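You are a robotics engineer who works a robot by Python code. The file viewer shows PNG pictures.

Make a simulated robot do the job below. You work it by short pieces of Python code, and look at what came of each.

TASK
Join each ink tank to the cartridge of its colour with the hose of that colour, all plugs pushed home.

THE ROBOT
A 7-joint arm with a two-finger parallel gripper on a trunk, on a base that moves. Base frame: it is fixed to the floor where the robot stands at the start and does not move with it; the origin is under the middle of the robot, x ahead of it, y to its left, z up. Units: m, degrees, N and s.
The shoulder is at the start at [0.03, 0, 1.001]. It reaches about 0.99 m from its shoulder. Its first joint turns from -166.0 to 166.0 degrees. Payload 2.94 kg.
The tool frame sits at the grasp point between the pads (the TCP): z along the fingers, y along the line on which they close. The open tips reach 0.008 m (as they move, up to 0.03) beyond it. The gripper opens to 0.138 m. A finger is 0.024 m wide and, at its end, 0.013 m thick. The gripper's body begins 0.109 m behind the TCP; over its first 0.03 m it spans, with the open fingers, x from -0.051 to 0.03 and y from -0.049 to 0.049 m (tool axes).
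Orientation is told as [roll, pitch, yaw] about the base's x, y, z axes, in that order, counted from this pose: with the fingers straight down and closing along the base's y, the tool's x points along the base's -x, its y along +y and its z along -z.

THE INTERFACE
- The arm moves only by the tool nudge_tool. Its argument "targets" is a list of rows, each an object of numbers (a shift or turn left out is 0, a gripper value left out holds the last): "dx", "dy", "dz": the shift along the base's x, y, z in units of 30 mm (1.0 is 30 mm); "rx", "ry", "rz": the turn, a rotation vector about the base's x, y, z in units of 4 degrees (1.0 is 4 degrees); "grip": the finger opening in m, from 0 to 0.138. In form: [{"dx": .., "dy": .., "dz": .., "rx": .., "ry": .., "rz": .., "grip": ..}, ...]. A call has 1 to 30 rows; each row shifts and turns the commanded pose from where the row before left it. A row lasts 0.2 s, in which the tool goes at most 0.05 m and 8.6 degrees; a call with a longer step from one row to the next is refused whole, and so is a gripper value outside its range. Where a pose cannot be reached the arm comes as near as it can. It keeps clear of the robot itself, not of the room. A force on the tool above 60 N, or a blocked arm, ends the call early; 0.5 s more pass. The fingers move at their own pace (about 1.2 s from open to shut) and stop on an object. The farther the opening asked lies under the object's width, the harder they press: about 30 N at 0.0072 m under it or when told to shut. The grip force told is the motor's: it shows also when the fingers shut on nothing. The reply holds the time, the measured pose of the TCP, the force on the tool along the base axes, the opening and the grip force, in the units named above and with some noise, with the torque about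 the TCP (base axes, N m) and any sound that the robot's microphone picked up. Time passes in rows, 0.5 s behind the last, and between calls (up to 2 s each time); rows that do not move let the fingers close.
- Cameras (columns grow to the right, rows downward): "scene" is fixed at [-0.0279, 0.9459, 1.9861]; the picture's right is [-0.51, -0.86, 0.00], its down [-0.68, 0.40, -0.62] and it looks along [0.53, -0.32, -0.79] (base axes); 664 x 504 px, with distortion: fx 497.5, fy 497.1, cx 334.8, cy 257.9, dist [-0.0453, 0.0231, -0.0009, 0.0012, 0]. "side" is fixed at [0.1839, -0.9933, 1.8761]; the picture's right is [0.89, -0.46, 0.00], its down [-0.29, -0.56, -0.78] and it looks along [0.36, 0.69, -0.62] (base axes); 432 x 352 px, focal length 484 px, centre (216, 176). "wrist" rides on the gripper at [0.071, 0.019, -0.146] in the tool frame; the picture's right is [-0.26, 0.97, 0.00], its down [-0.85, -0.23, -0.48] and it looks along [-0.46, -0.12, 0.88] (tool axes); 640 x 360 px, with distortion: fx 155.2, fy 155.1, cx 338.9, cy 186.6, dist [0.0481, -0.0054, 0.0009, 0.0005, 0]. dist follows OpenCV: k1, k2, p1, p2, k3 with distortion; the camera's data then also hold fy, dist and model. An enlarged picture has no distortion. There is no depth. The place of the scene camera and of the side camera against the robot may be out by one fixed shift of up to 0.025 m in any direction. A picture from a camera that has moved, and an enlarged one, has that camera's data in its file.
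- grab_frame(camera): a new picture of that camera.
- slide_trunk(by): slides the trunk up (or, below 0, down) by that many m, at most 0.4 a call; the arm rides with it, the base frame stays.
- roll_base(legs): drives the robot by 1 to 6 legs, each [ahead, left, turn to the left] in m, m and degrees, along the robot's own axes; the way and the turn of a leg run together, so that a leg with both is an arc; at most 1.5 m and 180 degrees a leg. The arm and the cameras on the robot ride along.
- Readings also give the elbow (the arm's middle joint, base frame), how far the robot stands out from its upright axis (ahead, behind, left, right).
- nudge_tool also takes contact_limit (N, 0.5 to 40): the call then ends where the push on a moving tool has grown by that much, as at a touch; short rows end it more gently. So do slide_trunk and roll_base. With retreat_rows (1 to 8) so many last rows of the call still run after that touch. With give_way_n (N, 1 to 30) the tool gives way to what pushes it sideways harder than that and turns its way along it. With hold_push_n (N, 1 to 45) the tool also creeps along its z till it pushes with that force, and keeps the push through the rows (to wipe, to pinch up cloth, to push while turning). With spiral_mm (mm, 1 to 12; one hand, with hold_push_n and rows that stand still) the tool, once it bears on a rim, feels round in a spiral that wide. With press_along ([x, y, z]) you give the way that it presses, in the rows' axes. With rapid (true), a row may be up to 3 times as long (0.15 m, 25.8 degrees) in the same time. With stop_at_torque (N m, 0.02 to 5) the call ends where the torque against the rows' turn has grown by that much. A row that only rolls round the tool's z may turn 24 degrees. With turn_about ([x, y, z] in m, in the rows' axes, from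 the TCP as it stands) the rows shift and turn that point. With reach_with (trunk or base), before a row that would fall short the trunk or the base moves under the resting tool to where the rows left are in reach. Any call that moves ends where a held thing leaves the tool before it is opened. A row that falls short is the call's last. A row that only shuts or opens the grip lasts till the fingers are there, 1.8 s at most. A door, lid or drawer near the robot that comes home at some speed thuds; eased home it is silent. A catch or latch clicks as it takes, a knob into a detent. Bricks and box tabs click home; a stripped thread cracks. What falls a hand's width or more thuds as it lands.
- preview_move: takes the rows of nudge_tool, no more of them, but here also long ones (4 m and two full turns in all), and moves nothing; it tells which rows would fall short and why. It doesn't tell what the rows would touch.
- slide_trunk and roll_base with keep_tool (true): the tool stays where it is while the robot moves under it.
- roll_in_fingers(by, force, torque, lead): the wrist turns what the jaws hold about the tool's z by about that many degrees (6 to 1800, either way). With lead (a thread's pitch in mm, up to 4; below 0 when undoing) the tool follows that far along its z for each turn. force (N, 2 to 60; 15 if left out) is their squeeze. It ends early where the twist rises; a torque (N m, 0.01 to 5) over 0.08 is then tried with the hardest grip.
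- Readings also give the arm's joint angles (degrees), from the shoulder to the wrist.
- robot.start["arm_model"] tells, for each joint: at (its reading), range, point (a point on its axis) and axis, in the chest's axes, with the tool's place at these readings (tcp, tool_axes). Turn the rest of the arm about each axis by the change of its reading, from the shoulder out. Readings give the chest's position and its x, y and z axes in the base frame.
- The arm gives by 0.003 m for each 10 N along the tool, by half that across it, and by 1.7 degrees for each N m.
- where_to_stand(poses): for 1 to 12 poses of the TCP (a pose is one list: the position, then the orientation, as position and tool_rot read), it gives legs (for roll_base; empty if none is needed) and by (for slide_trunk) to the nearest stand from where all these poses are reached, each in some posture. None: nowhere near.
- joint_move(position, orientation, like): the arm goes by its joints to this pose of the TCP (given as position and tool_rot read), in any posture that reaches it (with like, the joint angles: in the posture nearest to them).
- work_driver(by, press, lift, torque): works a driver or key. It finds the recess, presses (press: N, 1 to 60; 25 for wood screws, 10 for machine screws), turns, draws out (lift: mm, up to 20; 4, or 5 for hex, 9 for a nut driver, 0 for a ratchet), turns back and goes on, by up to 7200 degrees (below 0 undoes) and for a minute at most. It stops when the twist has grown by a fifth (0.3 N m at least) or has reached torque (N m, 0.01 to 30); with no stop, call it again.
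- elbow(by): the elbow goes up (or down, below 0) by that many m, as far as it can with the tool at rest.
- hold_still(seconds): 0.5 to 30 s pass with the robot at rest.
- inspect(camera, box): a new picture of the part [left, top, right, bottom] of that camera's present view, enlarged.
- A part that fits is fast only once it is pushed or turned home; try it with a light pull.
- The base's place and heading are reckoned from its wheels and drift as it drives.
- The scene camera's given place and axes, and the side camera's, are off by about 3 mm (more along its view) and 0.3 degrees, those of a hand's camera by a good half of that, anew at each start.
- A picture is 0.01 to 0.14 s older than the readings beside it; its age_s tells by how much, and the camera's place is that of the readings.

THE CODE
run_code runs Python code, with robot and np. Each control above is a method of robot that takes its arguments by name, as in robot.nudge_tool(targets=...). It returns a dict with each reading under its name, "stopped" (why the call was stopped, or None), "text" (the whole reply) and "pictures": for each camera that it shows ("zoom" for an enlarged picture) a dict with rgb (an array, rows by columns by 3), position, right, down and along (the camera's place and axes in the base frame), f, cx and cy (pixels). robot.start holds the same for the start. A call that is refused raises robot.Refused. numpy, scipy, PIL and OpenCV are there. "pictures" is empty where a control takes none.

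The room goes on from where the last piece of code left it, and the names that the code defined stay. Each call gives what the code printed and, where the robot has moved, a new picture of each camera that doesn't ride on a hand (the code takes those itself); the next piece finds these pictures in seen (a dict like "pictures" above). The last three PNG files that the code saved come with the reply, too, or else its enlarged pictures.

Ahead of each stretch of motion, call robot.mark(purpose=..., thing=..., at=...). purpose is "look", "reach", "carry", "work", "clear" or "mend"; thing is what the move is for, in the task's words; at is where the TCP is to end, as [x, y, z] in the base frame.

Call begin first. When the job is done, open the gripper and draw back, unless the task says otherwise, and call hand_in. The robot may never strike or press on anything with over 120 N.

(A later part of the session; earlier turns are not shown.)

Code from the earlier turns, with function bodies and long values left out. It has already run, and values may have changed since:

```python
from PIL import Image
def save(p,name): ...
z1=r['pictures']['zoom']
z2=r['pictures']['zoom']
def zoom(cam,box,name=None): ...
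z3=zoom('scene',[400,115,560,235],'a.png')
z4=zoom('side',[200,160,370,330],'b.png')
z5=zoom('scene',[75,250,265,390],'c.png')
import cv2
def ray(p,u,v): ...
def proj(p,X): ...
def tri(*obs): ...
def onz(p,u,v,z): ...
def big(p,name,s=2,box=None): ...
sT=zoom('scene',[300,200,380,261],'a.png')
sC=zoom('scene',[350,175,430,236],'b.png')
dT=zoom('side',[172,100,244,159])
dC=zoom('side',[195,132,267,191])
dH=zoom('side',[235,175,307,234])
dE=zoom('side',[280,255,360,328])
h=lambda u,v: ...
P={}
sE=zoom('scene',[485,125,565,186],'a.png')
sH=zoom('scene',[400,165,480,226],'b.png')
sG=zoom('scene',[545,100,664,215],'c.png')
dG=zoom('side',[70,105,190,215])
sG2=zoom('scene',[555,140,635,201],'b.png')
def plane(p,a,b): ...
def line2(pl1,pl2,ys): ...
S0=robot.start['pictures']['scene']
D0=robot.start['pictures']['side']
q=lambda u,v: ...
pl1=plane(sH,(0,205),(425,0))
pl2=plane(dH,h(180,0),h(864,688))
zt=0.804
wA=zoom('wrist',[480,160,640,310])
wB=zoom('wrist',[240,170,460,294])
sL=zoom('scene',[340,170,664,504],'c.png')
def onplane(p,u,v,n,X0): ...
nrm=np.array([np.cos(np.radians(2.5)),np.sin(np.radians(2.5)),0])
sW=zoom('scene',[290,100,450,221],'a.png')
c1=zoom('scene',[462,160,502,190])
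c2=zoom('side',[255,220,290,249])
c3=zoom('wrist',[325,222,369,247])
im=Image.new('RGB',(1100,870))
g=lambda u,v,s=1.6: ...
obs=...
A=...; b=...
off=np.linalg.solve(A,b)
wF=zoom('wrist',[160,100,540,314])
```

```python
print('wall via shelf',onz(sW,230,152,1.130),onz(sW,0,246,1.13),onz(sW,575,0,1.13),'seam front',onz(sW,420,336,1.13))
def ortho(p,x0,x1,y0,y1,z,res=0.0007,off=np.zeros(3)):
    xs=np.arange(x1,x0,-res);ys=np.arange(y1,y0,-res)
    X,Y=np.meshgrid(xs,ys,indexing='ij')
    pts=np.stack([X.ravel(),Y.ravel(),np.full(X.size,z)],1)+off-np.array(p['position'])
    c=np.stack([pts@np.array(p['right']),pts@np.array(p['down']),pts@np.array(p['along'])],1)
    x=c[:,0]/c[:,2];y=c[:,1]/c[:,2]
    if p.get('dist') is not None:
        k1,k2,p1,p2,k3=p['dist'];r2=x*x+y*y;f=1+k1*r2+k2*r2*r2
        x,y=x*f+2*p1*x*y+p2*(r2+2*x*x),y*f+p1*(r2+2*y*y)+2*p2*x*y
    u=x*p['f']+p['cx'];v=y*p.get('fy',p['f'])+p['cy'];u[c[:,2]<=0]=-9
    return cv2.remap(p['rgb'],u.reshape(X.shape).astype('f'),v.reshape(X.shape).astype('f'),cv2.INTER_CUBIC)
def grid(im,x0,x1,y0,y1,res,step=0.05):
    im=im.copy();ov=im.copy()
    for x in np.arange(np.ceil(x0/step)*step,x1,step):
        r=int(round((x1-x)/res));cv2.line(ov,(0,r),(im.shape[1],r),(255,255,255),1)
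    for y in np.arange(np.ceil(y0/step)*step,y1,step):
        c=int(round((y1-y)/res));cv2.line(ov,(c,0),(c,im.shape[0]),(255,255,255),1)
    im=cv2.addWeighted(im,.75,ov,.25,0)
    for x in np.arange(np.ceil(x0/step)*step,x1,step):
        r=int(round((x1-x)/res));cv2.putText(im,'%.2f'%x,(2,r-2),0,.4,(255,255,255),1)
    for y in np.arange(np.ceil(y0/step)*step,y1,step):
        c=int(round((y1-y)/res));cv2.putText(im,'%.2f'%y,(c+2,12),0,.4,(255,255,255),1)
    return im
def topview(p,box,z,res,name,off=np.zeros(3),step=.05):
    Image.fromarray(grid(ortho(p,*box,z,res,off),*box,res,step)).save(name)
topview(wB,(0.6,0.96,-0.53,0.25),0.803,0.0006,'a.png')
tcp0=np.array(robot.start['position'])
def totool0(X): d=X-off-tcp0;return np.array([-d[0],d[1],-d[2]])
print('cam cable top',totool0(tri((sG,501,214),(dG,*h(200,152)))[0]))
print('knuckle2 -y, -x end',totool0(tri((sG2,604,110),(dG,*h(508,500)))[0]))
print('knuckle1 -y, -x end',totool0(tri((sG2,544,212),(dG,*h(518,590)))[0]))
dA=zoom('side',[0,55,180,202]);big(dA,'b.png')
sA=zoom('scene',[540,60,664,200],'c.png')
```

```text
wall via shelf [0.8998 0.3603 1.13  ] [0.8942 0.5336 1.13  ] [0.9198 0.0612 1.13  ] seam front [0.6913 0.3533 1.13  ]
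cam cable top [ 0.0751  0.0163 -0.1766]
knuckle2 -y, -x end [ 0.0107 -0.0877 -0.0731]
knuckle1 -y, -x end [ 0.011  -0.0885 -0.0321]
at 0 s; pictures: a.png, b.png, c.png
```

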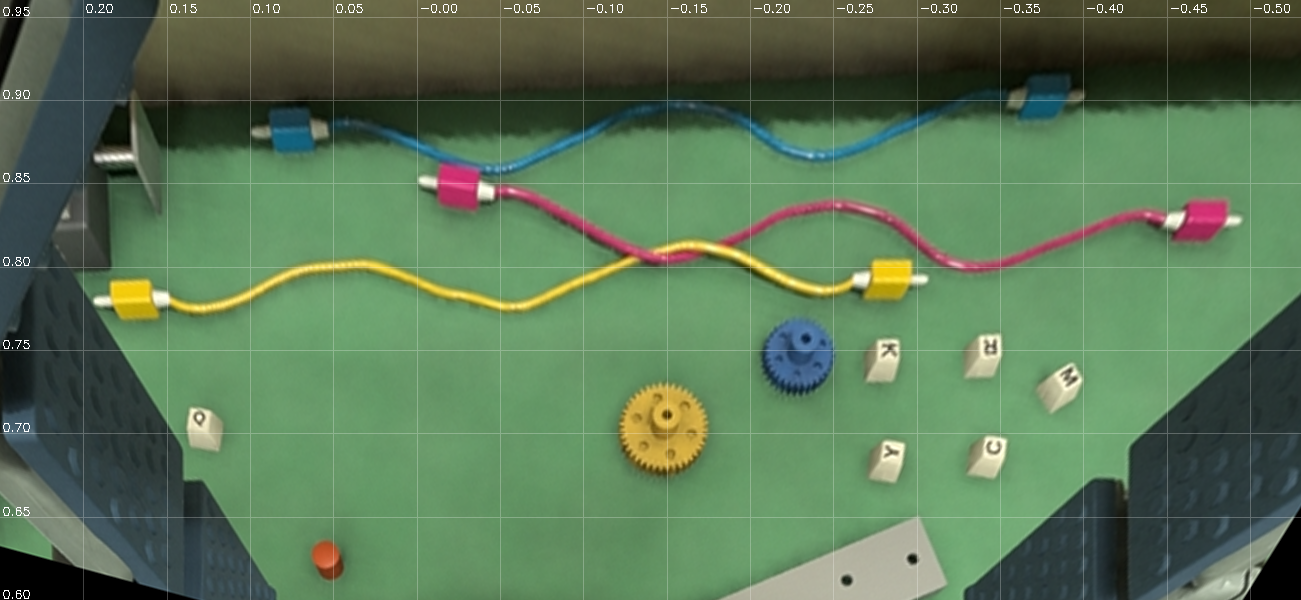

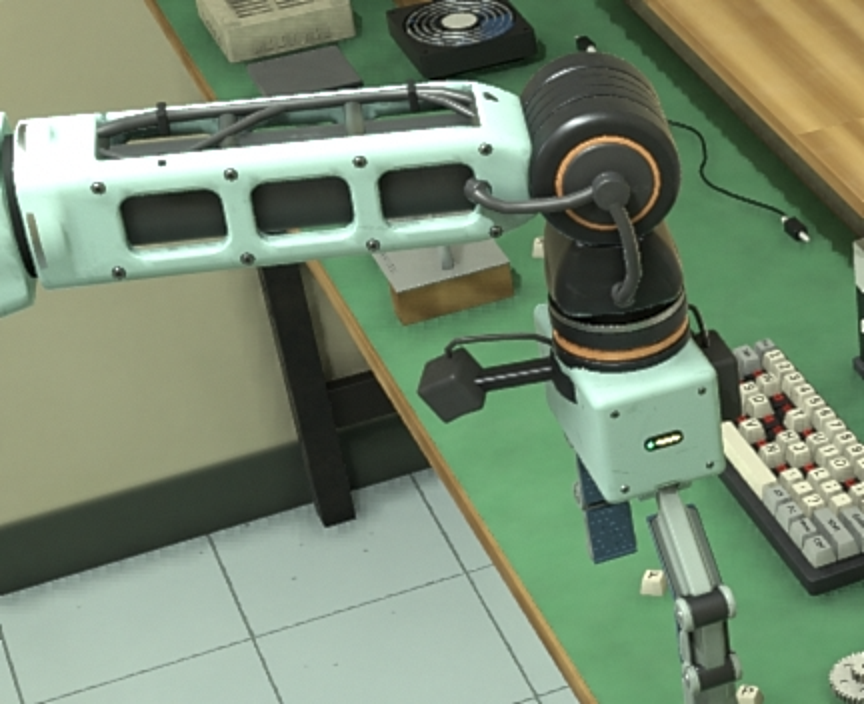

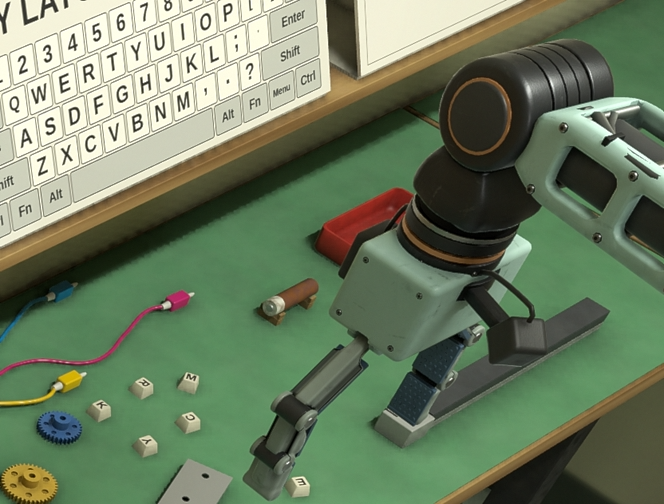

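```python
from scipy.spatial.transform import Rotation as Rot, Slerp
from scipy.optimize import least_squares
AM=robot.start['arm_model'];q_at=np.array(AM['at']);JP=np.array(AM['point']);JA=np.array(AM['axis']);JA/=np.linalg.norm(JA,axis=1)[:,None];JR=np.array(AM['range'])
R0=np.diag([-1.,1,-1])
def fk(q,chest):
    R=np.eye(3);t=np.zeros(3);pts=[];axs=[]
    for i in range(7):
        pts.append(R@JP[i]+t+chest);axs.append(R@JA[i])
        Ri=Rot.from_rotvec(JA[i]*np.radians(q[i]-q_at[i])).as_matrix()
        t=R@(JP[i]-Ri@JP[i])+t;R=R@Ri
    return R@np.array(AM['tcp'])+t+chest,R@np.array(AM['tool_axes']).T,np.array(pts),np.array(axs)
def Rh(head,tilt,roll=0):
    return Rot.from_euler('z',head,degrees=True).as_matrix()@Rot.from_euler('x',roll,degrees=True).as_matrix()@Rot.from_euler('y',-tilt,degrees=True).as_matrix()@R0
def rpy(R): return Rot.from_matrix(R@R0.T).as_euler('xyz',degrees=True)
def Rrpy(e): return Rot.from_euler('xyz',e,degrees=True).as_matrix()@R0
def ik(p,R,chest,q0,w=1e-4):
    def f(q):
        a,B,_,_=fk(q,chest)
        return np.r_[(a-p)*10,Rot.from_matrix(B@R.T).as_rotvec()*3,w*(q-q0)]
    s=least_squares(f,np.clip(q0,JR[:,0]+.01,JR[:,1]-.01),bounds=(JR[:,0],JR[:,1]))
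    return s.x,np.linalg.norm(s.fun[:6])
def shelf_x(y): return 0.692-0.0436*(y-0.1)
def clear(q,chest):
    a,B,pts,axs=fk(q,chest);best=9
    for s in np.linspace(-.4,1,29):
        c=pts[4]+(pts[5]-pts[4])*s
        dx=max(shelf_x(c[1])-c[0],0);dz=max(1.108-c[2],0)
        best=min(best,np.hypot(dx,dz)-0.045)
    for s in(-.048,.048):
        c=pts[5]+axs[5]*s;dx=max(shelf_x(c[1])-c[0],0);dz=max(1.108-c[2],0)
        best=min(best,np.hypot(dx,dz)-0.035)
    return best
ZT=0.7995
def tcp_from_apex(A,R): return np.array(A)-R@np.array([0.012,0,0.0295])
poses={'Y2':([0.788,-0.275,ZT+.002],-88),'Y2b':([0.86,-0.29,ZT+.025],-78),'M1':([0.843,-0.03,ZT+.005],80),'Y1':([0.776,0.163,ZT+.002],91),'B1':([0.877,0.07,ZT+.002],72),'2nd':([0.78,0.02,ZT+.002],-82),
'Tc':([0.765,0.472,0.844],2.5),'Tm-':([0.70,0.44,0.89],2.5),'Cc':([0.775,0.208,0.844],2.5),'Cc-':([0.72,0.208,0.89],2.5)}
for tilt in(48,):
  for ch in([0.12,0.05,0.80],[0.16,0.05,0.80],[0.18,0.0,0.80],[0.16,0.0,0.86]):
    ch=np.array(ch);print(tilt,ch)
    for n,(A,hd) in poses.items():
        R=Rh(hd,tilt);p=tcp_from_apex(A,R)
        wv=p-R[:,2]*.272-ch;az=-np.degrees(np.arctan2(wv[1],wv[0]))
        qq,e=ik(p,R,ch,np.array([az,40,0,50,hd*.5,50,-hd*.8]))
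        print(' ',n,qq.round(0),round(e,3),'clr',round(clear(qq,ch),3))
```

```text
48 [0.12 0.05 0.8 ]
  Y2 [  7.  48.  -7.  49. -43.  75.  85.] 0.0 clr 0.025
  Y2b [ 11.  65.  -4.  11. -40.  82.  64.] 0.029 clr 0.007
  M1 [ 26.  68.  14.  11.  37. 104. -90.] 0.275 clr 0.029
  Y1 [  14.   47.   10.   50.   40.   91. -100.] 0.0 clr 0.026
  B1 [ 17.  67.   8.  11.  40.  95. -79.] 0.034 clr 0.027
  2nd [-23.  45. -13.  55. -39.  88. 100.] 0.0 clr 0.026
  Tc [-65.  36. -33.  68. -16.  44.  49.] 0.0 clr 0.071
  Tm- [-67.  22. -26.  80. -30.  47.  58.] 0.0 clr 0.131
  Cc [-32.  10. -14. 101. -25.  25.  36.] 0.0 clr 0.079
  Cc- [-23.   1.   0. 105. -29.  32.  39.] 0.0 clr 0.128
48 [0.16 0.05 0.8 ]
  Y2 [  6.  39.  -8.  65. -44.  70.  90.] 0.0 clr 0.025
  Y2b [  9.  47.  -7.  46. -41.  69.  74.] 0.0 clr 0.003
  M1 [ 26.  67.   8.  11.  42. 109. -91.] 0.011 clr 0.022
  Y1 [  16.   39.   11.   65.   41.   86. -104.] 0.0 clr 0.026
  B1 [ 22.  50.  13.  45.  38.  83. -90.] 0.0 clr 0.025
  2nd [-26.  37. -13.  68. -40.  84. 104.] 0.0 clr 0.026
  Tc [-72.  32. -35.  75. -20.  43.  54.] 0.0 clr 0.069
  Tm- [-68.  17. -21.  86. -38.  50.  65.] 0.0 clr 0.129
  Cc [-27.   4.  -6. 108. -34.  25.  45.] 0.0 clr 0.075
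  Cc- [-18.  -5.   7. 111. -31.  33.  42.] 0.0 clr 0.127
48 [0.18 0.   0.8 ]
  Y2 [  0.  34.  -9.  73. -45.  71.  95.] 0.0 clr 0.023
  Y2b [  3.  41.  -9.  58. -42.  68.  81.] 0.0 clr 0.003
  M1 [ 27.  49.  13.  47.  38.  93. -99.] 0.0 clr 0.023
  Y1 [  12.   34.   11.   73.   43.   81. -104.] 0.0 clr 0.024
  B1 [ 20.  42.  14.  59.  40.  75. -91.] 0.0 clr 0.025
  2nd [-32.  37. -14.  68. -38.  88. 107.] 0.0 clr 0.027
  Tc [-74.  36. -36.  68. -18.  48.  56.] 0.0 clr 0.068
  Tm- [-77.  23. -28.  79. -33.  53.  65.] 0.0 clr 0.129
  Cc [-36.   5.  -6. 107. -42.  30.  57.] 0.0 clr 0.069
  Cc- [-28.  -4.   6. 110. -39.  38.  55.] 0.0 clr 0.122
48 [0.16 0.   0.86]
  Y2 [ -1.  40. -11.  73. -45.  66.  99.] 0.0 clr 0.012
  Y2b [  2.  46. -10.  58. -42.  64.  85.] 0.0 clr -0.002
  M1 [  26.   54.   13.   46.   37.   89. -102.] 0.0 clr 0.023
  Y1 [  12.   40.   11.   73.   42.   76. -108.] 0.0 clr 0.013
  B1 [ 19.  48.  15.  59.  39.  71. -94.] 0.0 clr 0.018
  2nd [-31.  43. -15.  68. -37.  83. 111.] 0.0 clr 0.022
  Tc [-76.  42. -41.  71. -12.  40.  56.] 0.0 clr 0.068
  Tm- [-83.  29. -40.  84. -25.  43.  64.] 0.0 clr 0.129
  Cc [-75.  17. -54. 110. -17.  15.  40.] 0.0 clr 0.077
  Cc- [-33.   1.  -0. 114. -48.  30.  65.] 0.0 clr 0.119
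at 0 s; pictures: none, as the robot has not moved
```

```python
def W():
    return robot.grab_frame(camera='wrist')['pictures']['wrist']
robot.mark(purpose='reach',thing='yellow hose, far plug',at=[0.605,-0.077,0.91])
r=robot.roll_base(legs=[[0.18,0,0]]);print(r['text'])
w1=W()
r=robot.slide_trunk(by=-0.19);print(r['text'])
w2=W();big(w2,'a.png',1.8)
last=r
```

```text
t: 1.6
position: [0.5964, -0.0773, 1.108]
tool_rot: [0.1, -0.1, 0.0]
force: [-0.2, 0.1, 0.2]
torque: [0.01, 0.01, -0.03]
width: 0.1381
grip_force: 0.0
joint angles: [15.8, 2.9, 5.0, 89.3, -0.3, 87.9, -10.8]
elbow: [0.2521, -0.0124, 1.3604]
trunk travel left (down, up): [-0.222, 0.232]
robot x, y, heading: [0.173, 0.001, 0.1]
stands out: [0.477, 0.283, 0.283, 0.283]
chest position: [0.1723, 0.0011, 1.0005]
chest axes: [[1.0, -0.001, -0.0001], [0.001, 1.0, 0.0], [0.0001, 0.0, 1.0]]
t: 4.5
position: [0.5973, -0.0769, 0.9189]
tool_rot: [0.1, -0.1, -0.1]
force: [-0.3, 0.5, -0.6]
torque: [0.02, 0.03, 0.01]
width: 0.1381
grip_force: 0.1
joint angles: [15.9, 2.8, 5.1, 89.3, -0.3, 87.9, -10.8]
elbow: [0.2515, -0.0114, 1.1693]
trunk travel left (down, up): [-0.032, 0.422]
robot x, y, heading: [0.1709, -0.0, 0.0]
stands out: [0.476, 0.283, 0.283, 0.283]
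chest position: [0.1715, 0.001, 0.8114]
chest axes: [[1.0, -0.001, 0.0], [0.001, 1.0, 0.0], [0.0, 0.0, 1.0]]
at 4 s; pictures: scene, side, a.png
```

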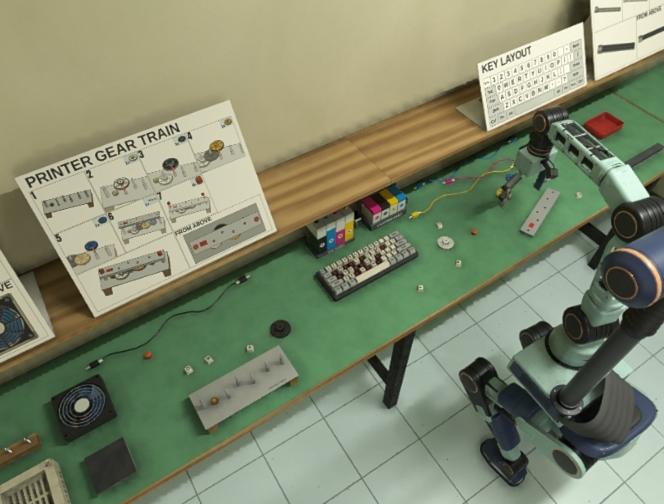

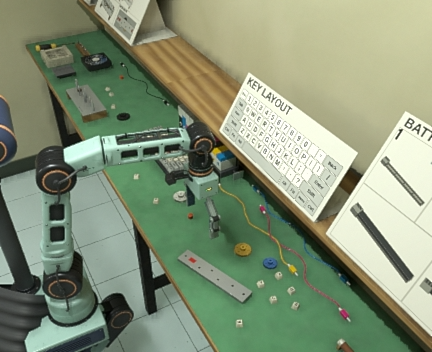

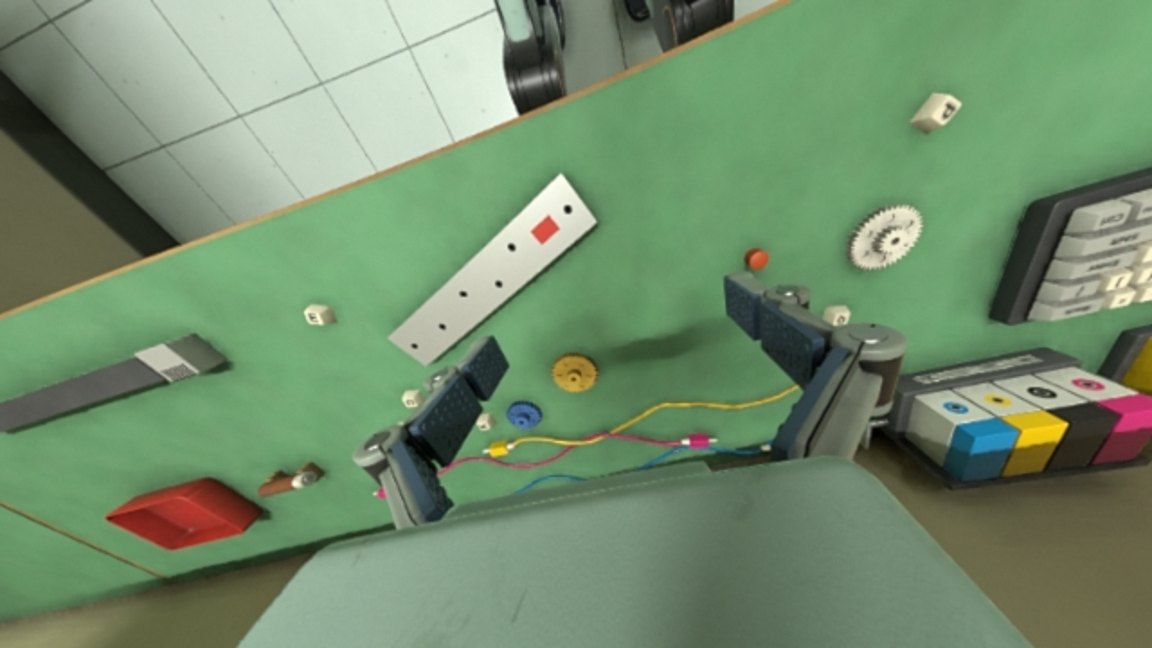

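```python
wC=zoom('wrist',[495,170,640,270]);big(wC,'a.png',1.6)
wD=zoom('wrist',[255,180,410,268]);big(wD,'b.png',1.6)
wE=zoom('wrist',[205,85,345,210]);big(wE,'c.png',1.6)
for n in ['Cm','Ck','Cy','Cc']: print(n,(proj(wC,P[n]-off)+.5)*1.6-.5)
for X in ([0.8549,-0.0081,0.812],[0.7964,-0.3105,0.8106]): print((proj(wD,X-off)+.5)*1.6-.5)
```

```text
Cm [711.4392 250.4071]
Ck [582.4166 277.282 ]
Cy [456.3494 302.3985]
Cc [335.7049 327.7408]
[942.9093 424.5336]
[100.3771 463.3   ]
at 4 s; pictures: a.png, b.png, c.png
```

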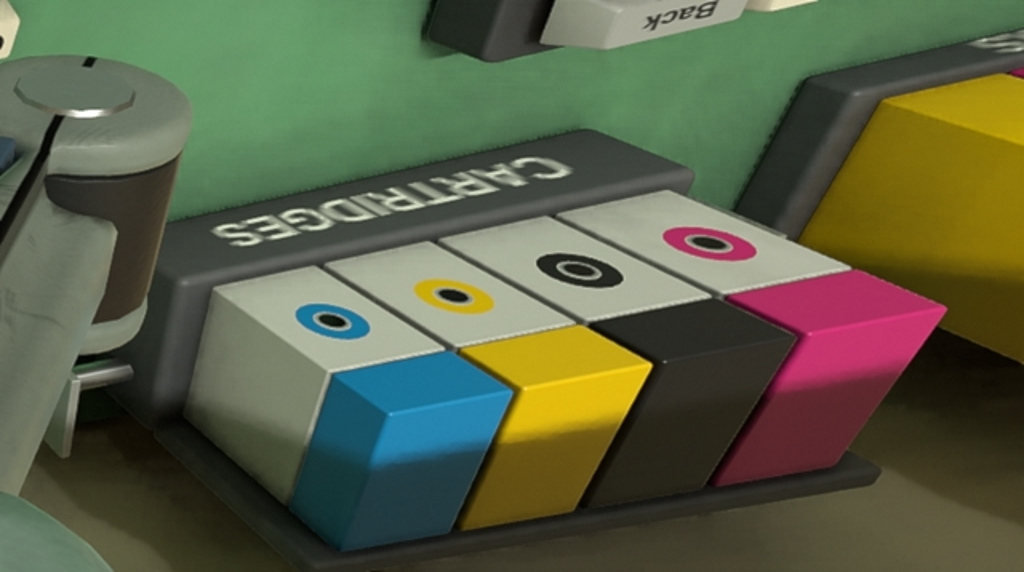

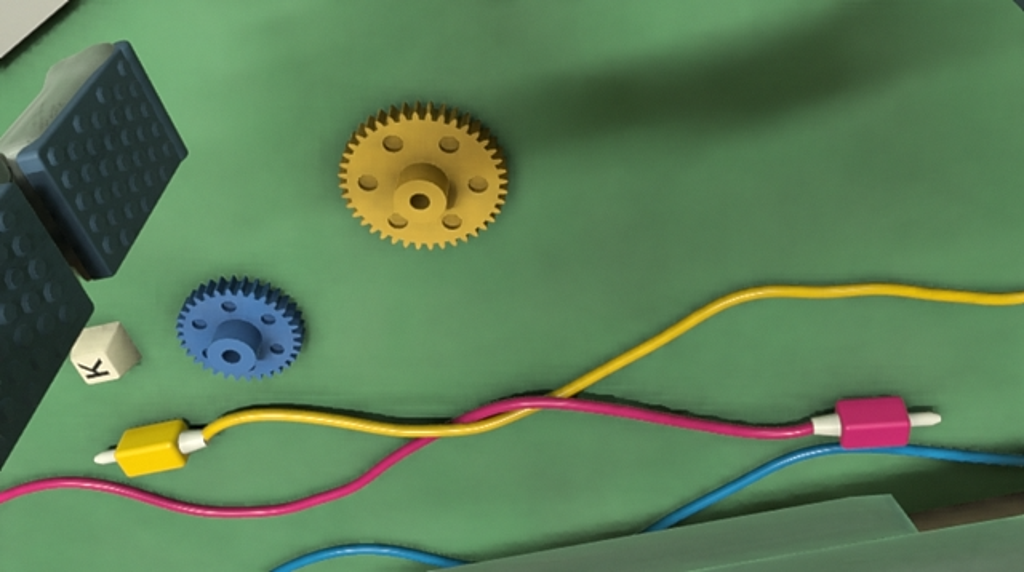

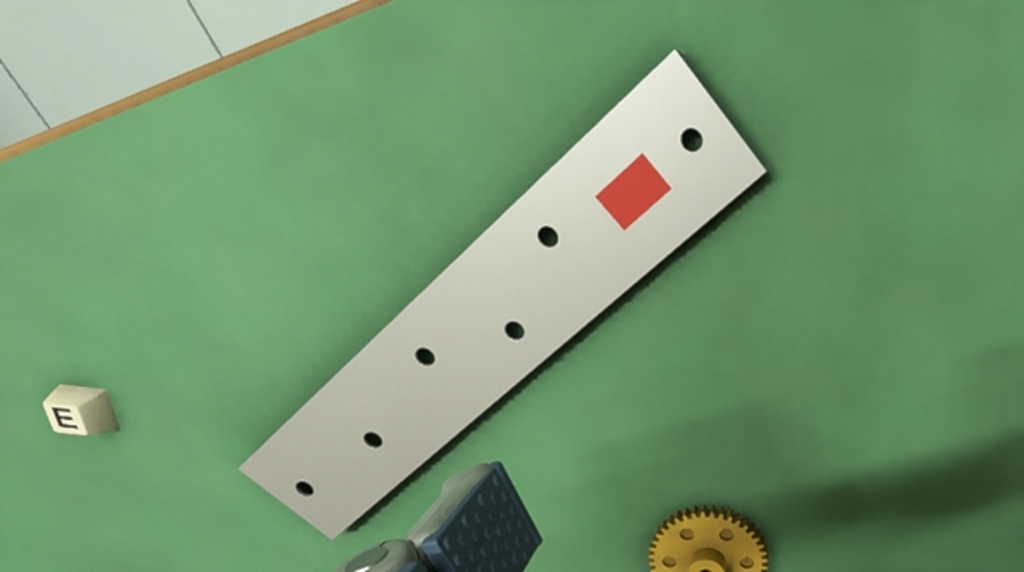

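```python
from scipy.interpolate import PchipInterpolator, CubicSpline
APX=np.array([0.012,0,0.0295])
def pose(r=None):
    r=r or last
    return np.array(r['position'],float),Rrpy(r['tool_rot'])
def params(p,R):
    # -> apex xyz, heading, tilt, roll
    e=Rot.from_matrix(R@R0.T).as_euler('ZXY',degrees=True)
    return np.r_[p+R@APX,e[0],-e[2],e[1]]
def unparams(v):
    R=Rh(v[3],v[4],v[5] if len(v)>5 else 0);return np.array(v[:3])-R@APX,R
def plan(wps,start=None,vmax=0.035,amax=7.0,nmin=2):
    p,R=start or pose()
    V=np.array([params(p,R)]+[np.r_[w,0][:6] for w in wps],float)
    d=np.maximum(np.linalg.norm(np.diff(V[:,:3],axis=0),axis=1)/vmax,np.linalg.norm(np.diff(V[:,3:],axis=0),axis=1)/amax)+1e-6
    s=np.r_[0,np.cumsum(d)];f=PchipInterpolator(s,V,axis=0)
    ss=np.linspace(0,s[-1],400);ps=[unparams(v) for v in f(ss)]
    c=np.r_[0,np.cumsum([max(np.linalg.norm(b[0]-a[0])/vmax,np.degrees(Rot.from_matrix(b[1]@a[1].T).magnitude())/amax)+1e-9 for a,b in zip(ps[:-1],ps[1:])])]
    n=max(nmin,int(np.ceil(c[-1]+1.6)))
    w=np.minimum(1,np.minimum(np.arange(1,n+1),np.arange(n,0,-1))*0.4)
    u=np.cumsum(w)/w.sum()*c[-1]
    return [(p,R)]+[unparams(v) for v in f(np.interp(u,c,ss))]
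def rows(path,grip=None,gfrom=0):
    out=[]
    for i,(a,b) in enumerate(zip(path[:-1],path[1:])):
        d=(b[0]-a[0])/0.03;w=np.degrees(Rot.from_matrix(b[1]@a[1].T).as_rotvec())/4
        o=dict(zip(['dx','dy','dz','rx','ry','rz'],[round(float(x),5) for x in np.r_[d,w]]))
        if grip is not None and i>=gfrom:o['grip']=float(grip)
        out.append(o)
    return out
def wall_x(y): return 0.906-0.0436*(y-0.1)
HP=np.array([[x,y,z] for x in(-.051,.032) for y in(-.05,.05) for z in(-.109,-.17)]+[[.095,y,z] for y in(0,.04) for z in(-.145,-.175)]+[[x,y,z] for x in(-.014,.014) for y,z in((-.035,-.01),(.035,-.01),(-.037,-.052),(.037,-.052))])
def ground(X):
    z=np.full(len(X),ZT)
    kb=(X[:,0]>.615)&(X[:,0]<.75)&(X[:,1]>.25)&(X[:,1]<.57);z[kb]=0.842
    z[(X[:,0]>.785)&(X[:,1]>.385)&(X[:,1]<.53)]=0.935
    z[(X[:,0]>.793)&(X[:,1]>.18)&(X[:,1]<.33)]=0.885
    z[(X[:,0]>.83)&(X[:,1]>.145)&(X[:,1]<.18)]=0.84
    return z
def check(path,verbose=True):
    q=np.array(last['joint angles'],float);ch=np.array(last['chest position']);out=[]
    for i,(p,R) in enumerate(path):
        q,e=ik(p,R,ch,q);X=HP@R.T+p;wr=p-R[:,2]*.272
        out.append((e,clear(q,ch),min((wall_x(X[:,1])-X[:,0]).min(),wall_x(wr[1])-wr[0]-.045),(X[:,2]-ground(X)).min()))
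        if verbose:print(i,params(p,R).round(3),q.round(0),'ik %.3f shelf %.3f wall %.3f ground %.3f'%out[-1])
    o=np.array(out);print('rows',len(path)-1,'ikerr %.3f shelf %.3f wall %.3f ground %.3f'%(o[:,0].max(),*o[:,1:].min(0)),'q end',q.round(0))
def status(r):
    p,R=pose(r);q=np.array(r['joint angles']);ch=np.array(r['chest position'])
    print('t',r['t'],'stopped',r['stopped'],'| apex',params(p,R).round(4),'| F',r['force'],'T',r['torque'],'w',r['width'],'gf',r['grip_force'])
    print('   q',q,'chest',ch,'shelf clr %.3f'%clear(q,ch))
def run(path,grip=None,gfrom=0,extra=[],**kw):
    global last
    rs=rows(path,grip,gfrom)+extra
    for k in range(0,len(rs),30):
        last=robot.nudge_tool(targets=rs[k:k+30],**kw)
        if last['stopped']:break
    status(last);print('   err mm',((pose()[0]-path[-1][0])*1000).round(1))
    return last
pth=plan([[0.63,-0.19,0.868,-52,50],[0.775,-0.245,0.845,-84,60]])
check(pth)
print(robot.preview_move(targets=rows(pth,0.03))['text'])
```

```text
0 [ 0.585 -0.077  0.889 -0.1    0.1    0.1  ] [ 16.   3.   5.  89.  -0.  88. -11.] ik 0.000 shelf 0.057 wall 0.263 ground 0.129
1 [ 0.585 -0.08   0.889 -1.463  2.39   0.094] [ 17.   1.   5.  91.   0.  85. -11.] ik 0.000 shelf 0.068 wall 0.268 ground 0.129
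2 [ 0.586 -0.088  0.889 -4.314  6.895  0.083] [ 17.  -2.   4.  95.   1.  80. -10.] ik 0.000 shelf 0.090 wall 0.277 ground 0.128
3 [ 0.587 -0.097  0.888 -8.109 12.373  0.07 ] [ 18.  -6.   3. 100.   2.  74.  -8.] ik 0.000 shelf 0.116 wall 0.287 ground 0.127
4 [  0.589  -0.107   0.887 -12.159  17.665   0.057] [ 19. -10.   2. 105.   2.  68.  -5.] ik 0.000 shelf 0.139 wall 0.296 ground 0.124
5 [  0.591  -0.117   0.885 -16.465  22.753   0.045] [ 20. -13.   3. 109.   1.  61.  -1.] ik 0.000 shelf 0.158 wall 0.303 ground 0.121
6 [  0.595  -0.127   0.883 -21.025  27.615   0.034] [ 22. -16.   4. 113.  -1.  55.   4.] ik 0.000 shelf 0.174 wall 0.303 ground 0.118
7 [  0.599  -0.137   0.881 -25.835  32.23    0.025] [ 24. -18.   6. 117.  -3.  49.  10.] ik 0.000 shelf 0.185 wall 0.300 ground 0.114
8 [  0.604  -0.148   0.879 -30.892  36.574   0.016] [ 27. -20.  10. 120.  -8.  44.  18.] ik 0.000 shelf 0.191 wall 0.296 ground 0.110
9 [  0.61   -0.159   0.876 -36.191  40.62    0.009] [ 32. -20.  16. 123. -13.  39.  28.] ik 0.000 shelf 0.192 wall 0.290 ground 0.105
10 [  0.616  -0.17    0.873 -41.724  44.34    0.004] [ 38. -20.  23. 125. -20.  36.  41.] ik 0.000 shelf 0.188 wall 0.284 ground 0.101
11 [  0.624  -0.181   0.87  -47.481  47.703   0.001] [ 46. -19.  33. 125. -29.  34.  55.] ik 0.000 shelf 0.175 wall 0.275 ground 0.096
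12 [  0.632  -0.193   0.867 -53.449  50.677   0.   ] [ 55. -17.  43. 124. -39.  36.  70.] ik 0.000 shelf 0.158 wall 0.265 ground 0.091
13 [  0.651  -0.204   0.863 -59.591  53.271   0.   ] [ 59. -10.  53. 121. -53.  44.  89.] ik 0.000 shelf 0.118 wall 0.245 ground 0.086
14 [  0.678  -0.215   0.859 -65.867  55.517   0.   ] [ 52.   4.  55. 115. -68.  60. 104.] ik 0.000 shelf 0.066 wall 0.216 ground 0.080
15 [  0.708  -0.225   0.855 -71.794  57.3     0.   ] [ 42.  16.  51. 106. -76.  73. 110.] ik 0.000 shelf 0.025 wall 0.183 ground 0.075
16 [  0.739  -0.234   0.85  -77.363  58.693   0.   ] [ 35.  26.  48.  96. -80.  82. 112.] ik 0.000 shelf 0.018 wall 0.148 ground 0.070
17 [  0.763  -0.241   0.847 -81.77   59.604   0.   ] [ 30.  33.  45.  87. -82.  88. 112.] ik 0.000 shelf 0.025 wall 0.117 ground 0.064
18 [  0.775  -0.245   0.845 -84.     60.      0.   ] [ 27.  36.  43.  82. -83.  91. 112.] ik 0.000 shelf 0.028 wall 0.101 ground 0.061
rows 18 ikerr 0.000 shelf 0.018 wall 0.101 ground 0.061 q end [ 27.  36.  43.  82. -83.  91. 112.]
every row is in reach
at 4 s; pictures: scene, side
```

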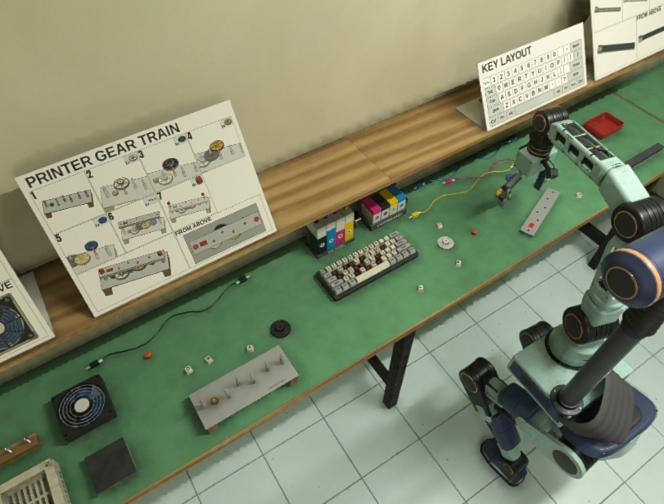

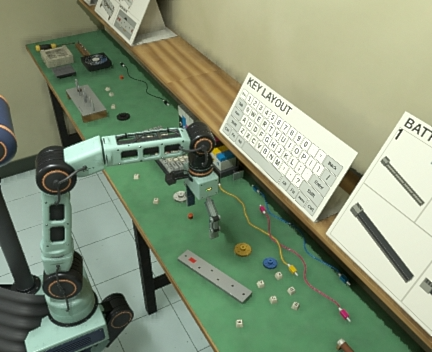

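```python
pth=plan([[0.69,-0.205,0.86,-55,48],[0.782,-0.245,0.835,-87,60]])
check(pth,False)
robot.mark(purpose='reach',thing='yellow hose, far plug',at=unparams([0.788,-0.275,ZT+.002,-88,52])[0].tolist())
run(pth,0.028)
print(last['text'])
w3=W();big(w3,'a.png',1.8)
wN=zoom('wrist',[269,135,409,214]);big(wN,'b.png',1.6)
dN=zoom('side',[255,225,327,284]);big(dN,'c.png')
```

```text
rows 17 ikerr 0.000 shelf 0.009 wall 0.090 ground 0.051 q end [ 10.  35.  17.  77. -70.  84. 110.]
t 9.2 stopped None | apex [  0.7809  -0.2442   0.8348 -87.5863  59.6     -0.0506] | F [0.0, 0.1, 0.2] T [0.02, 0.0, -0.02] w 0.0284 gf 0.0
   q [-12.6  34.9 -18.2  77.1 -52.4  72.5 103.7] chest [0.1714 0.001  0.8114] shelf clr 0.032
   err mm [-0.9  0.7 -0. ]
t: 9.2
position: [0.7801, -0.2248, 0.8601]
tool_rot: [-0.1, -59.6, -87.5]
force: [0.0, 0.1, 0.2]
torque: [0.02, 0.0, -0.02]
width: 0.0284
grip_force: 0.0
joint angles: [-12.6, 34.9, -18.2, 77.1, -52.4, 72.5, 103.7]
elbow: [0.4297, 0.0401, 1.0895]
joints allow a turn about the tool's z of: [70.0, -280.0]
trunk travel left (down, up): [-0.032, 0.422]
robot x, y, heading: [0.1709, -0.0, 0.0]
stands out: [0.652, 0.283, 0.283, 0.283]
chest position: [0.1714, 0.001, 0.8114]
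chest axes: [[1.0, -0.001, 0.0001], [0.001, 1.0, 0.0], [-0.0001, 0.0, 1.0]]
at 9 s; pictures: scene, side, a.png, b.png, c.png
```

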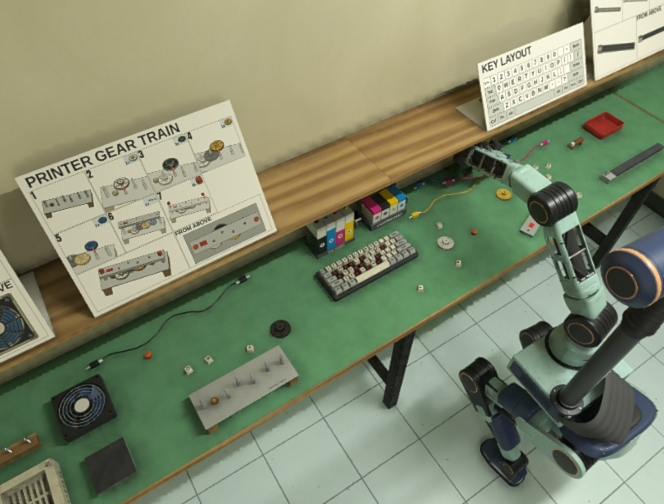

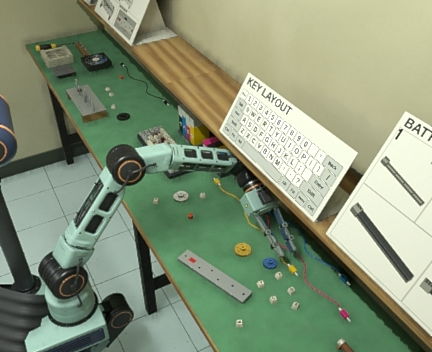

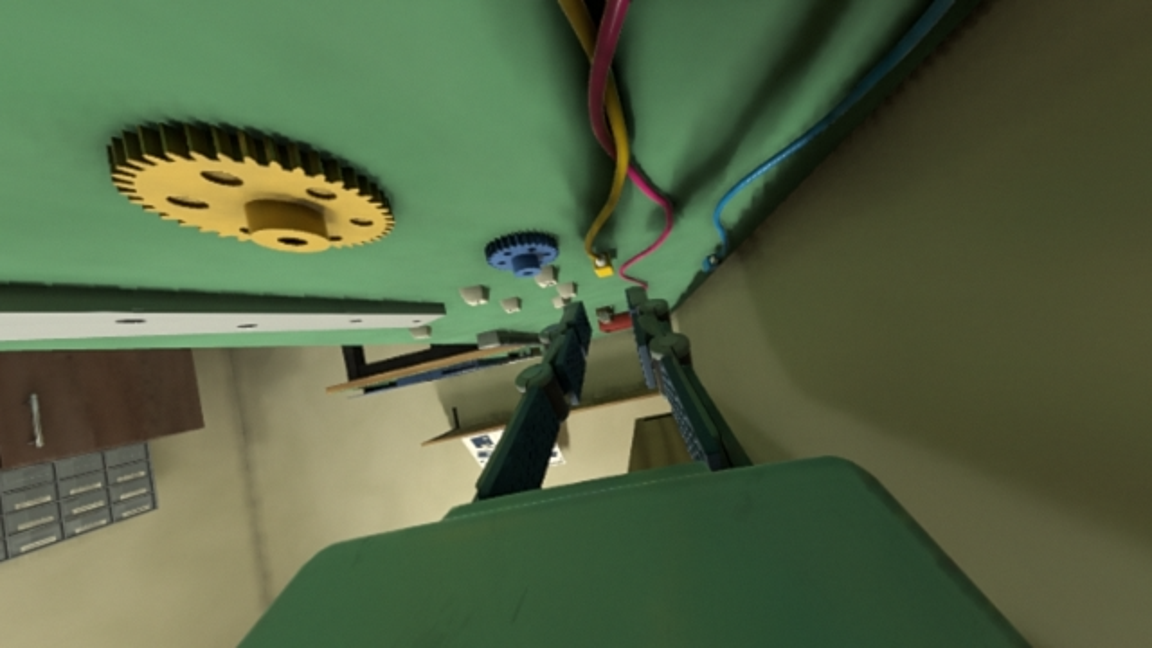

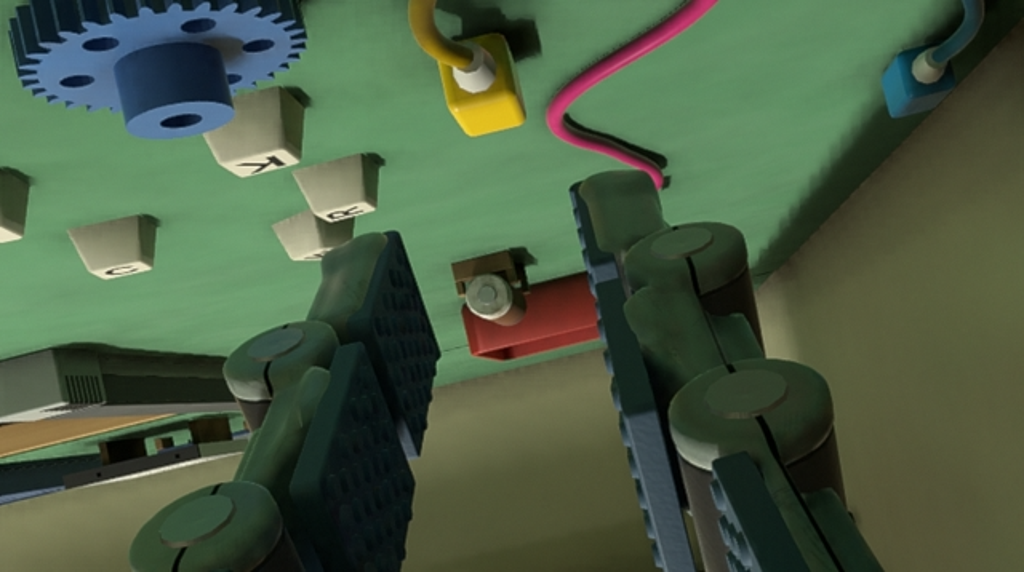

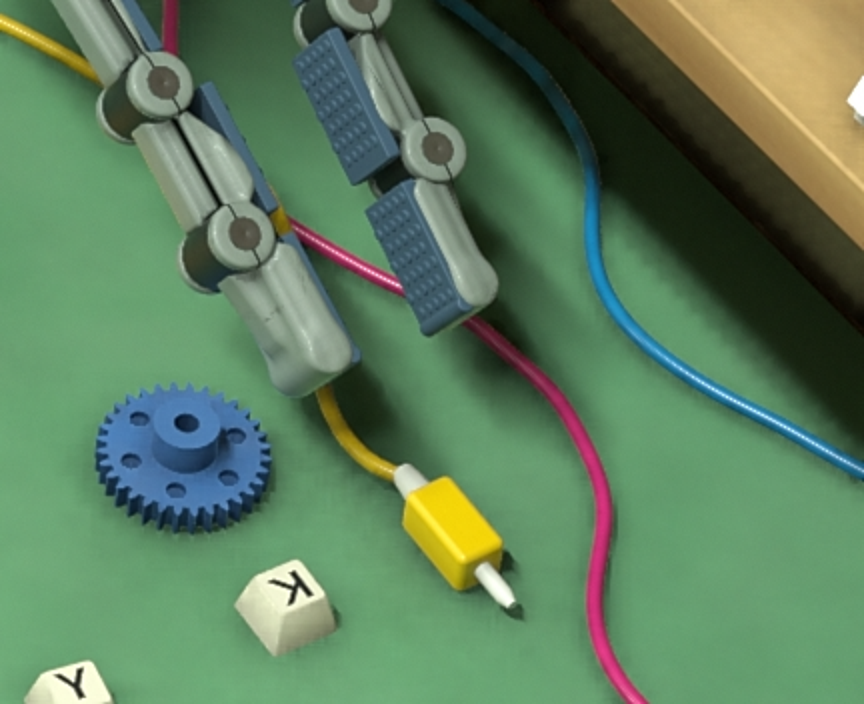

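```python
p3,R3=pose()
def T2W(X,pr=None):
    p,R=pr or pose();return np.atleast_2d(X)@R.T+p
def W2T(X,pr=None):
    p,R=pr or pose();return (np.atleast_2d(X)-p)@R
tips=np.array([[.012,-.0142,.03],[.012,.0142,.03],[-.012,-.0142,.03],[-.012,.0142,.03]])
print((proj(wN,T2W(tips))+.5)*1.6-.5)
print((proj(dN,T2W(tips)+off)+.5)*2-.5)
print('cam in tool',W2T(wN['position']),R3.T@wN['along'],R3.T@wN['right'], wN['f'])
def plugpts(c,hd,L=.022,w=.014,hh=.014,sp=.012,cn=.010,pitch=0,roll=0):
    R=Rot.from_euler('ZYX',[hd,-pitch,roll],degrees=True).as_matrix()
    B=np.array([[x*L/2,y*w/2,z*hh/2] for x in(-1,1) for y in(-1,1) for z in(-1,1)]+[[L/2,0,0],[L/2+sp,0,0],[-L/2,0,0],[-L/2-cn,0,0]])
    return B@R.T+np.array(c)
EDG=[(0,1),(0,2),(1,3),(2,3),(4,5),(4,6),(5,7),(6,7),(0,4),(1,5),(2,6),(3,7),(8,9),(10,11)]
def overlay(p,sets,s=2,box=None,col=(255,0,0)):
    im=Image.fromarray(p['rgb']);o=np.zeros(2)
    if box is not None: im=im.crop([int(b) for b in box]);o=np.array([int(b) for b in box[:2]])
    a=np.array(im.resize((int(im.width*s),int(im.height*s)),Image.BICUBIC))
    for X,E in sets:
        uv=(np.atleast_2d(proj(p,X))-o+.5)*s-.5
        if E is None:
            for u in uv: cv2.drawMarker(a,tuple(np.round(u).astype(int).tolist()),col,cv2.MARKER_CROSS,9,1)
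        else:
            for i,j in E: cv2.line(a,tuple((uv[i]*16).astype(int).tolist()),tuple((uv[j]*16).astype(int).tolist()),col,1,cv2.LINE_AA,4)
    return a
def around(p,X,rad):
    u=proj(p,X);return [u[0]-rad,u[1]-rad,u[0]+rad,u[1]+rad]
def hcat(ims,name):
    H=max(i.shape[0] for i in ims)
    Image.fromarray(np.hstack([np.pad(i,((0,H-i.shape[0]),(0,4),(0,0))) for i in ims])).save(name)
cY2=np.array([0.7957,-0.2865,0.8115])-off
hcat([overlay(wN,[],5,[255,0,355,100]),overlay(dN,[],5,[180,220,280,320]),overlay(wD,[],5,[45,230,145,330])],'a.png')
M=plugpts(cY2,-88)
hcat([overlay(wN,[(M,EDG)],5,[255,0,355,100]),overlay(dN,[(M+off,EDG)],5,[180,220,280,320]),overlay(wD,[(M,EDG)],5,[45,230,145,330])],'b.png')
```

```text
[[399.8228 211.1719]
 [568.8605 167.335 ]
 [442.1455 338.0509]
 [602.1915 299.0039]]
[[319.855  376.663 ]
 [416.5652 332.6044]
 [357.7669 350.8968]
 [455.6742 306.3611]]
cam in tool [[ 0.0698  0.0196 -0.1449]] [-0.4616 -0.1206  0.8789] [-0.2596  0.9657 -0.0037] 706.2
at 9 s; pictures: a.png, b.png
```

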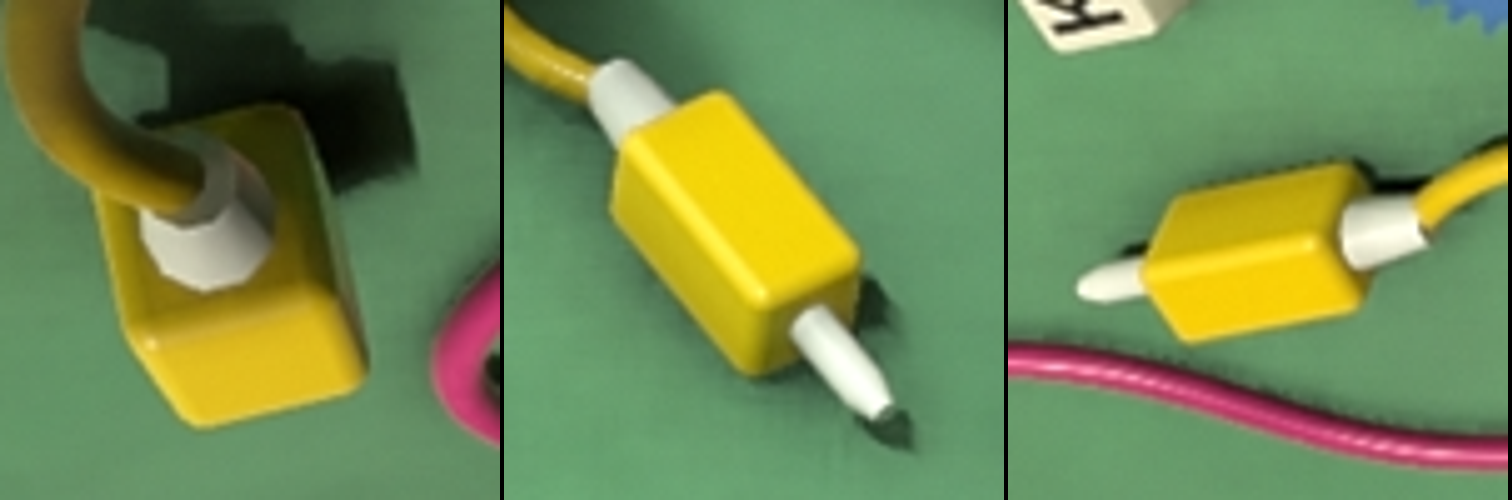

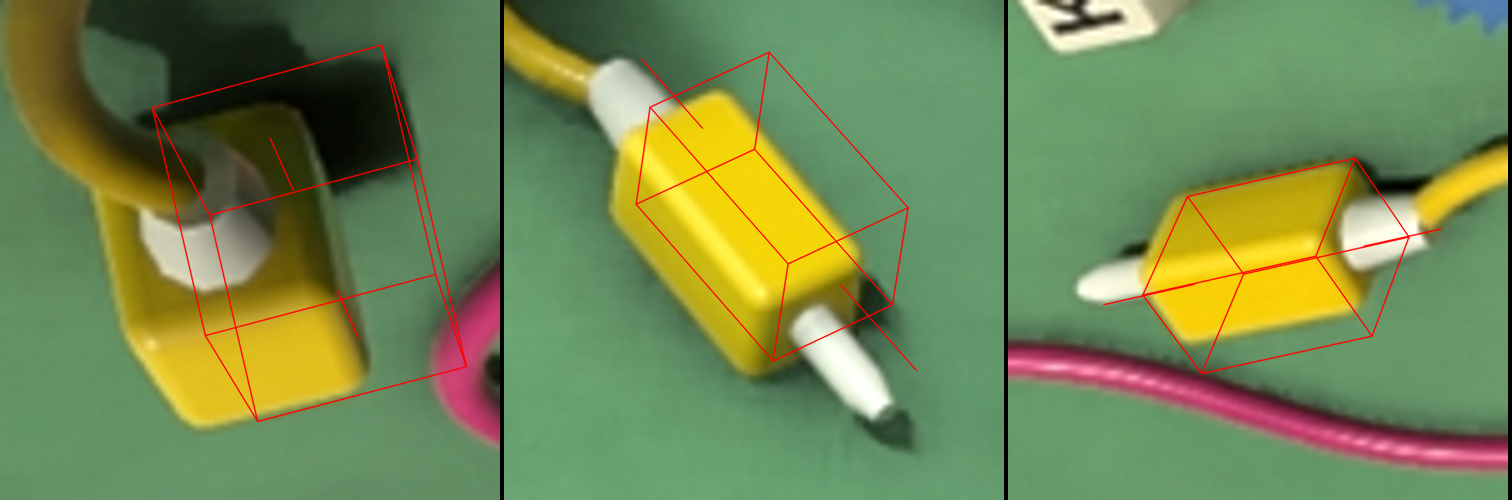

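```python
rr=robot.grab_frame(camera='wrist');print(rr.keys());print(rr['text'])
cs=[W() for _ in range(6)]
print(np.array([c['position'] for c in cs]),np.array([c['along'] for c in cs]))
def blob(p,u,v,r):
    gimg=p['rgb'].astype(float).max(2)
    for _ in range(3):
        x0,x1,y0,y1=max(0,int(u-r)),int(u+r)+2,max(0,int(v-r)),int(v+r)+2
        a=gimg[y0:y1,x0:x1];yy,xx=np.mgrid[y0:y0+a.shape[0],x0:x0+a.shape[1]]
        m=np.hypot(xx-u,yy-v)<=r;lo,hi=a[m].min(),np.percentile(a[m],85)
        w=np.clip((lo+.6*(hi-lo)-a),0,.35*(hi-lo))*m
        u,v=(w*xx).sum()/w.sum(),(w*yy).sum()/w.sum()
    return u,v
OBS=[]  # (cam, epoch/view id, pic, name, u, v)
def ob(cam,view,p,n,uv,r=0,s=1.0):
    if r: uv=blob(p,*uv,r)
    OBS.append((cam,view,p,n,np.array(uv,float),s))
for n,a,b,c in [('Tk',(185.5,372.5),(105.5,283.5),(593,160)),('Tc',(261,334.5),(150,330),(546,171)),('Tm',(335,297.5),(195,377.5),(499.5,181)),('Ty',(407.5,261),(240.5,427),(454,191))]:
    ob('scene',0,sT,n,a,10);ob('side',0,dT,n,h(*b));ob('wrist',0,wA,n,g(*c))
for n,a,b,c in [('Cm',(224.5,352),(124,212),(709,243)),('Ck',(293,317.5),(175,265.5),(579.5,270)),('Cy',(360.5,284),(227,321.5),(454,296)),('Cc',(427,250),(280.5,378),(332,320.5))]:
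    ob('scene',0,sC,n,a);ob('side',0,dC,n,h(*b));ob('wrist',2,wC,n,g(*c))
ob('wrist',3,wN,'gb',g(180,121),16);ob('side',0,dN,'gb',h(186,422),9);ob('wrist',2,wD,'gb',g(231,356),7);ob('wrist',0,wB,'gb',g(386,277),3.5);ob('scene',0,sE,'gb',(231,418),9)
ob('wrist',3,w3,'gy',g(292,241,1.8));ob('wrist',2,wD,'gy',g(419,201),9);ob('wrist',0,wB,'gy',g(469,214),4);ob('scene',0,z3,'gy',(430,323),5);ob('side',0,z4,'gy',(130,179),4)
for i,(a,b,c,d) in enumerate(zip([(691,139),(548,236),(514,330),(425,356),(373,439),(304,488)],[(479,4),(402,45),(379,88),(330,101),(294,142),(251,167)],[(529,481),(569,439),(567,404),(599,387),(609,350),(632,323)],[(10,198),(39,223),(65,228),(77,247),(108,260),(130,278)])):
    if i==0: continue
    n='h%d'%i;ob('wrist',2,wE,n,g(*a),10);ob('wrist',0,wB,n,g(*b),5);ob('scene',0,z3,n,c,7);ob('side',0,z4,n,d,5)
ob('wrist',2,wD,'m1t',g(940,418));ob('wrist',0,wB,'m1t',g(683,305));ob('scene',0,sH,'m1t',(351,150));ob('side',0,dH,'m1t',h(301,354))
ob('wrist',2,wD,'y2t',g(95,460));ob('wrist',0,wB,'y2t',g(319,322));ob('scene',0,sE,'y2t',(284,316));ob('side',0,dN,'y2t',h(511,604))
for o in OBS[24:]:print(o[0],o[3],o[4].round(1),end='; ')
hcat([overlay(wN,[],5,[195,95,425,260])],'a.png');hcat([overlay(dN,[],6,[115,70,265,210])],'b.png')
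```

```text
dict_keys(['stopped', 'text', 'taken', 'pictures'])
taken
[[ 0.7929 -0.0638  0.8732]
 [ 0.7929 -0.0638  0.8732]
 [ 0.7929 -0.0638  0.8732]
 [ 0.7929 -0.0638  0.8732]
 [ 0.7929 -0.0638  0.8732]
 [ 0.7929 -0.0638  0.8732]] [[-0.0788 -0.9958 -0.0465]
 [-0.0788 -0.9958 -0.0465]
 [-0.0788 -0.9958 -0.0465]
 [-0.0788 -0.9958 -0.0465]
 [-0.0788 -0.9958 -0.0465]
 [-0.0788 -0.9958 -0.0465]]
wrist gb [111.6  64.4]; side gb [ 92.5 211.1]; wrist gb [143.9 222.6]; wrist gb [241.1 173.2]; scene gb [230.8 418.8]; wrist gy [162.  133.7]; wrist gy [261.8 125.7]; wrist gy [293.2 133.9]; scene gy [430.6 322.6]; side gy [128.5 179.8]; wrist h1 [342.  147.6]; wrist h1 [251.2  28.1]; scene h1 [568.1 438.6]; side h1 [ 37.9 222.2]; wrist h2 [321.  206.3]; wrist h2 [236.5  55. ]; scene h2 [566.4 404. ]; side h2 [ 64.3 228.2]; wrist h3 [265.2 222.6]; wrist h3 [205.7  62.7]; scene h3 [599.3 386.4]; side h3 [ 76.8 247. ]; wrist h4 [232.7 274.8]; wrist h4 [183.1  88.5]; scene h4 [608.9 349.5]; side h4 [107.  259.8]; wrist h5 [189.9 305.2]; wrist h5 [156.4 104.4]; scene h5 [631.8 322.8]; side h5 [129.8 277.6]; wrist m1t [587.3 261.1]; wrist m1t [426.7 190.4]; scene m1t [351. 150.]; side m1t [150.2 176.8]; wrist y2t [ 59.2 287.3]; wrist y2t [199.2 201.1]; scene y2t [284. 316.]; side y2t [255.2 301.8];
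at 9 s; pictures: a.png, b.png
```

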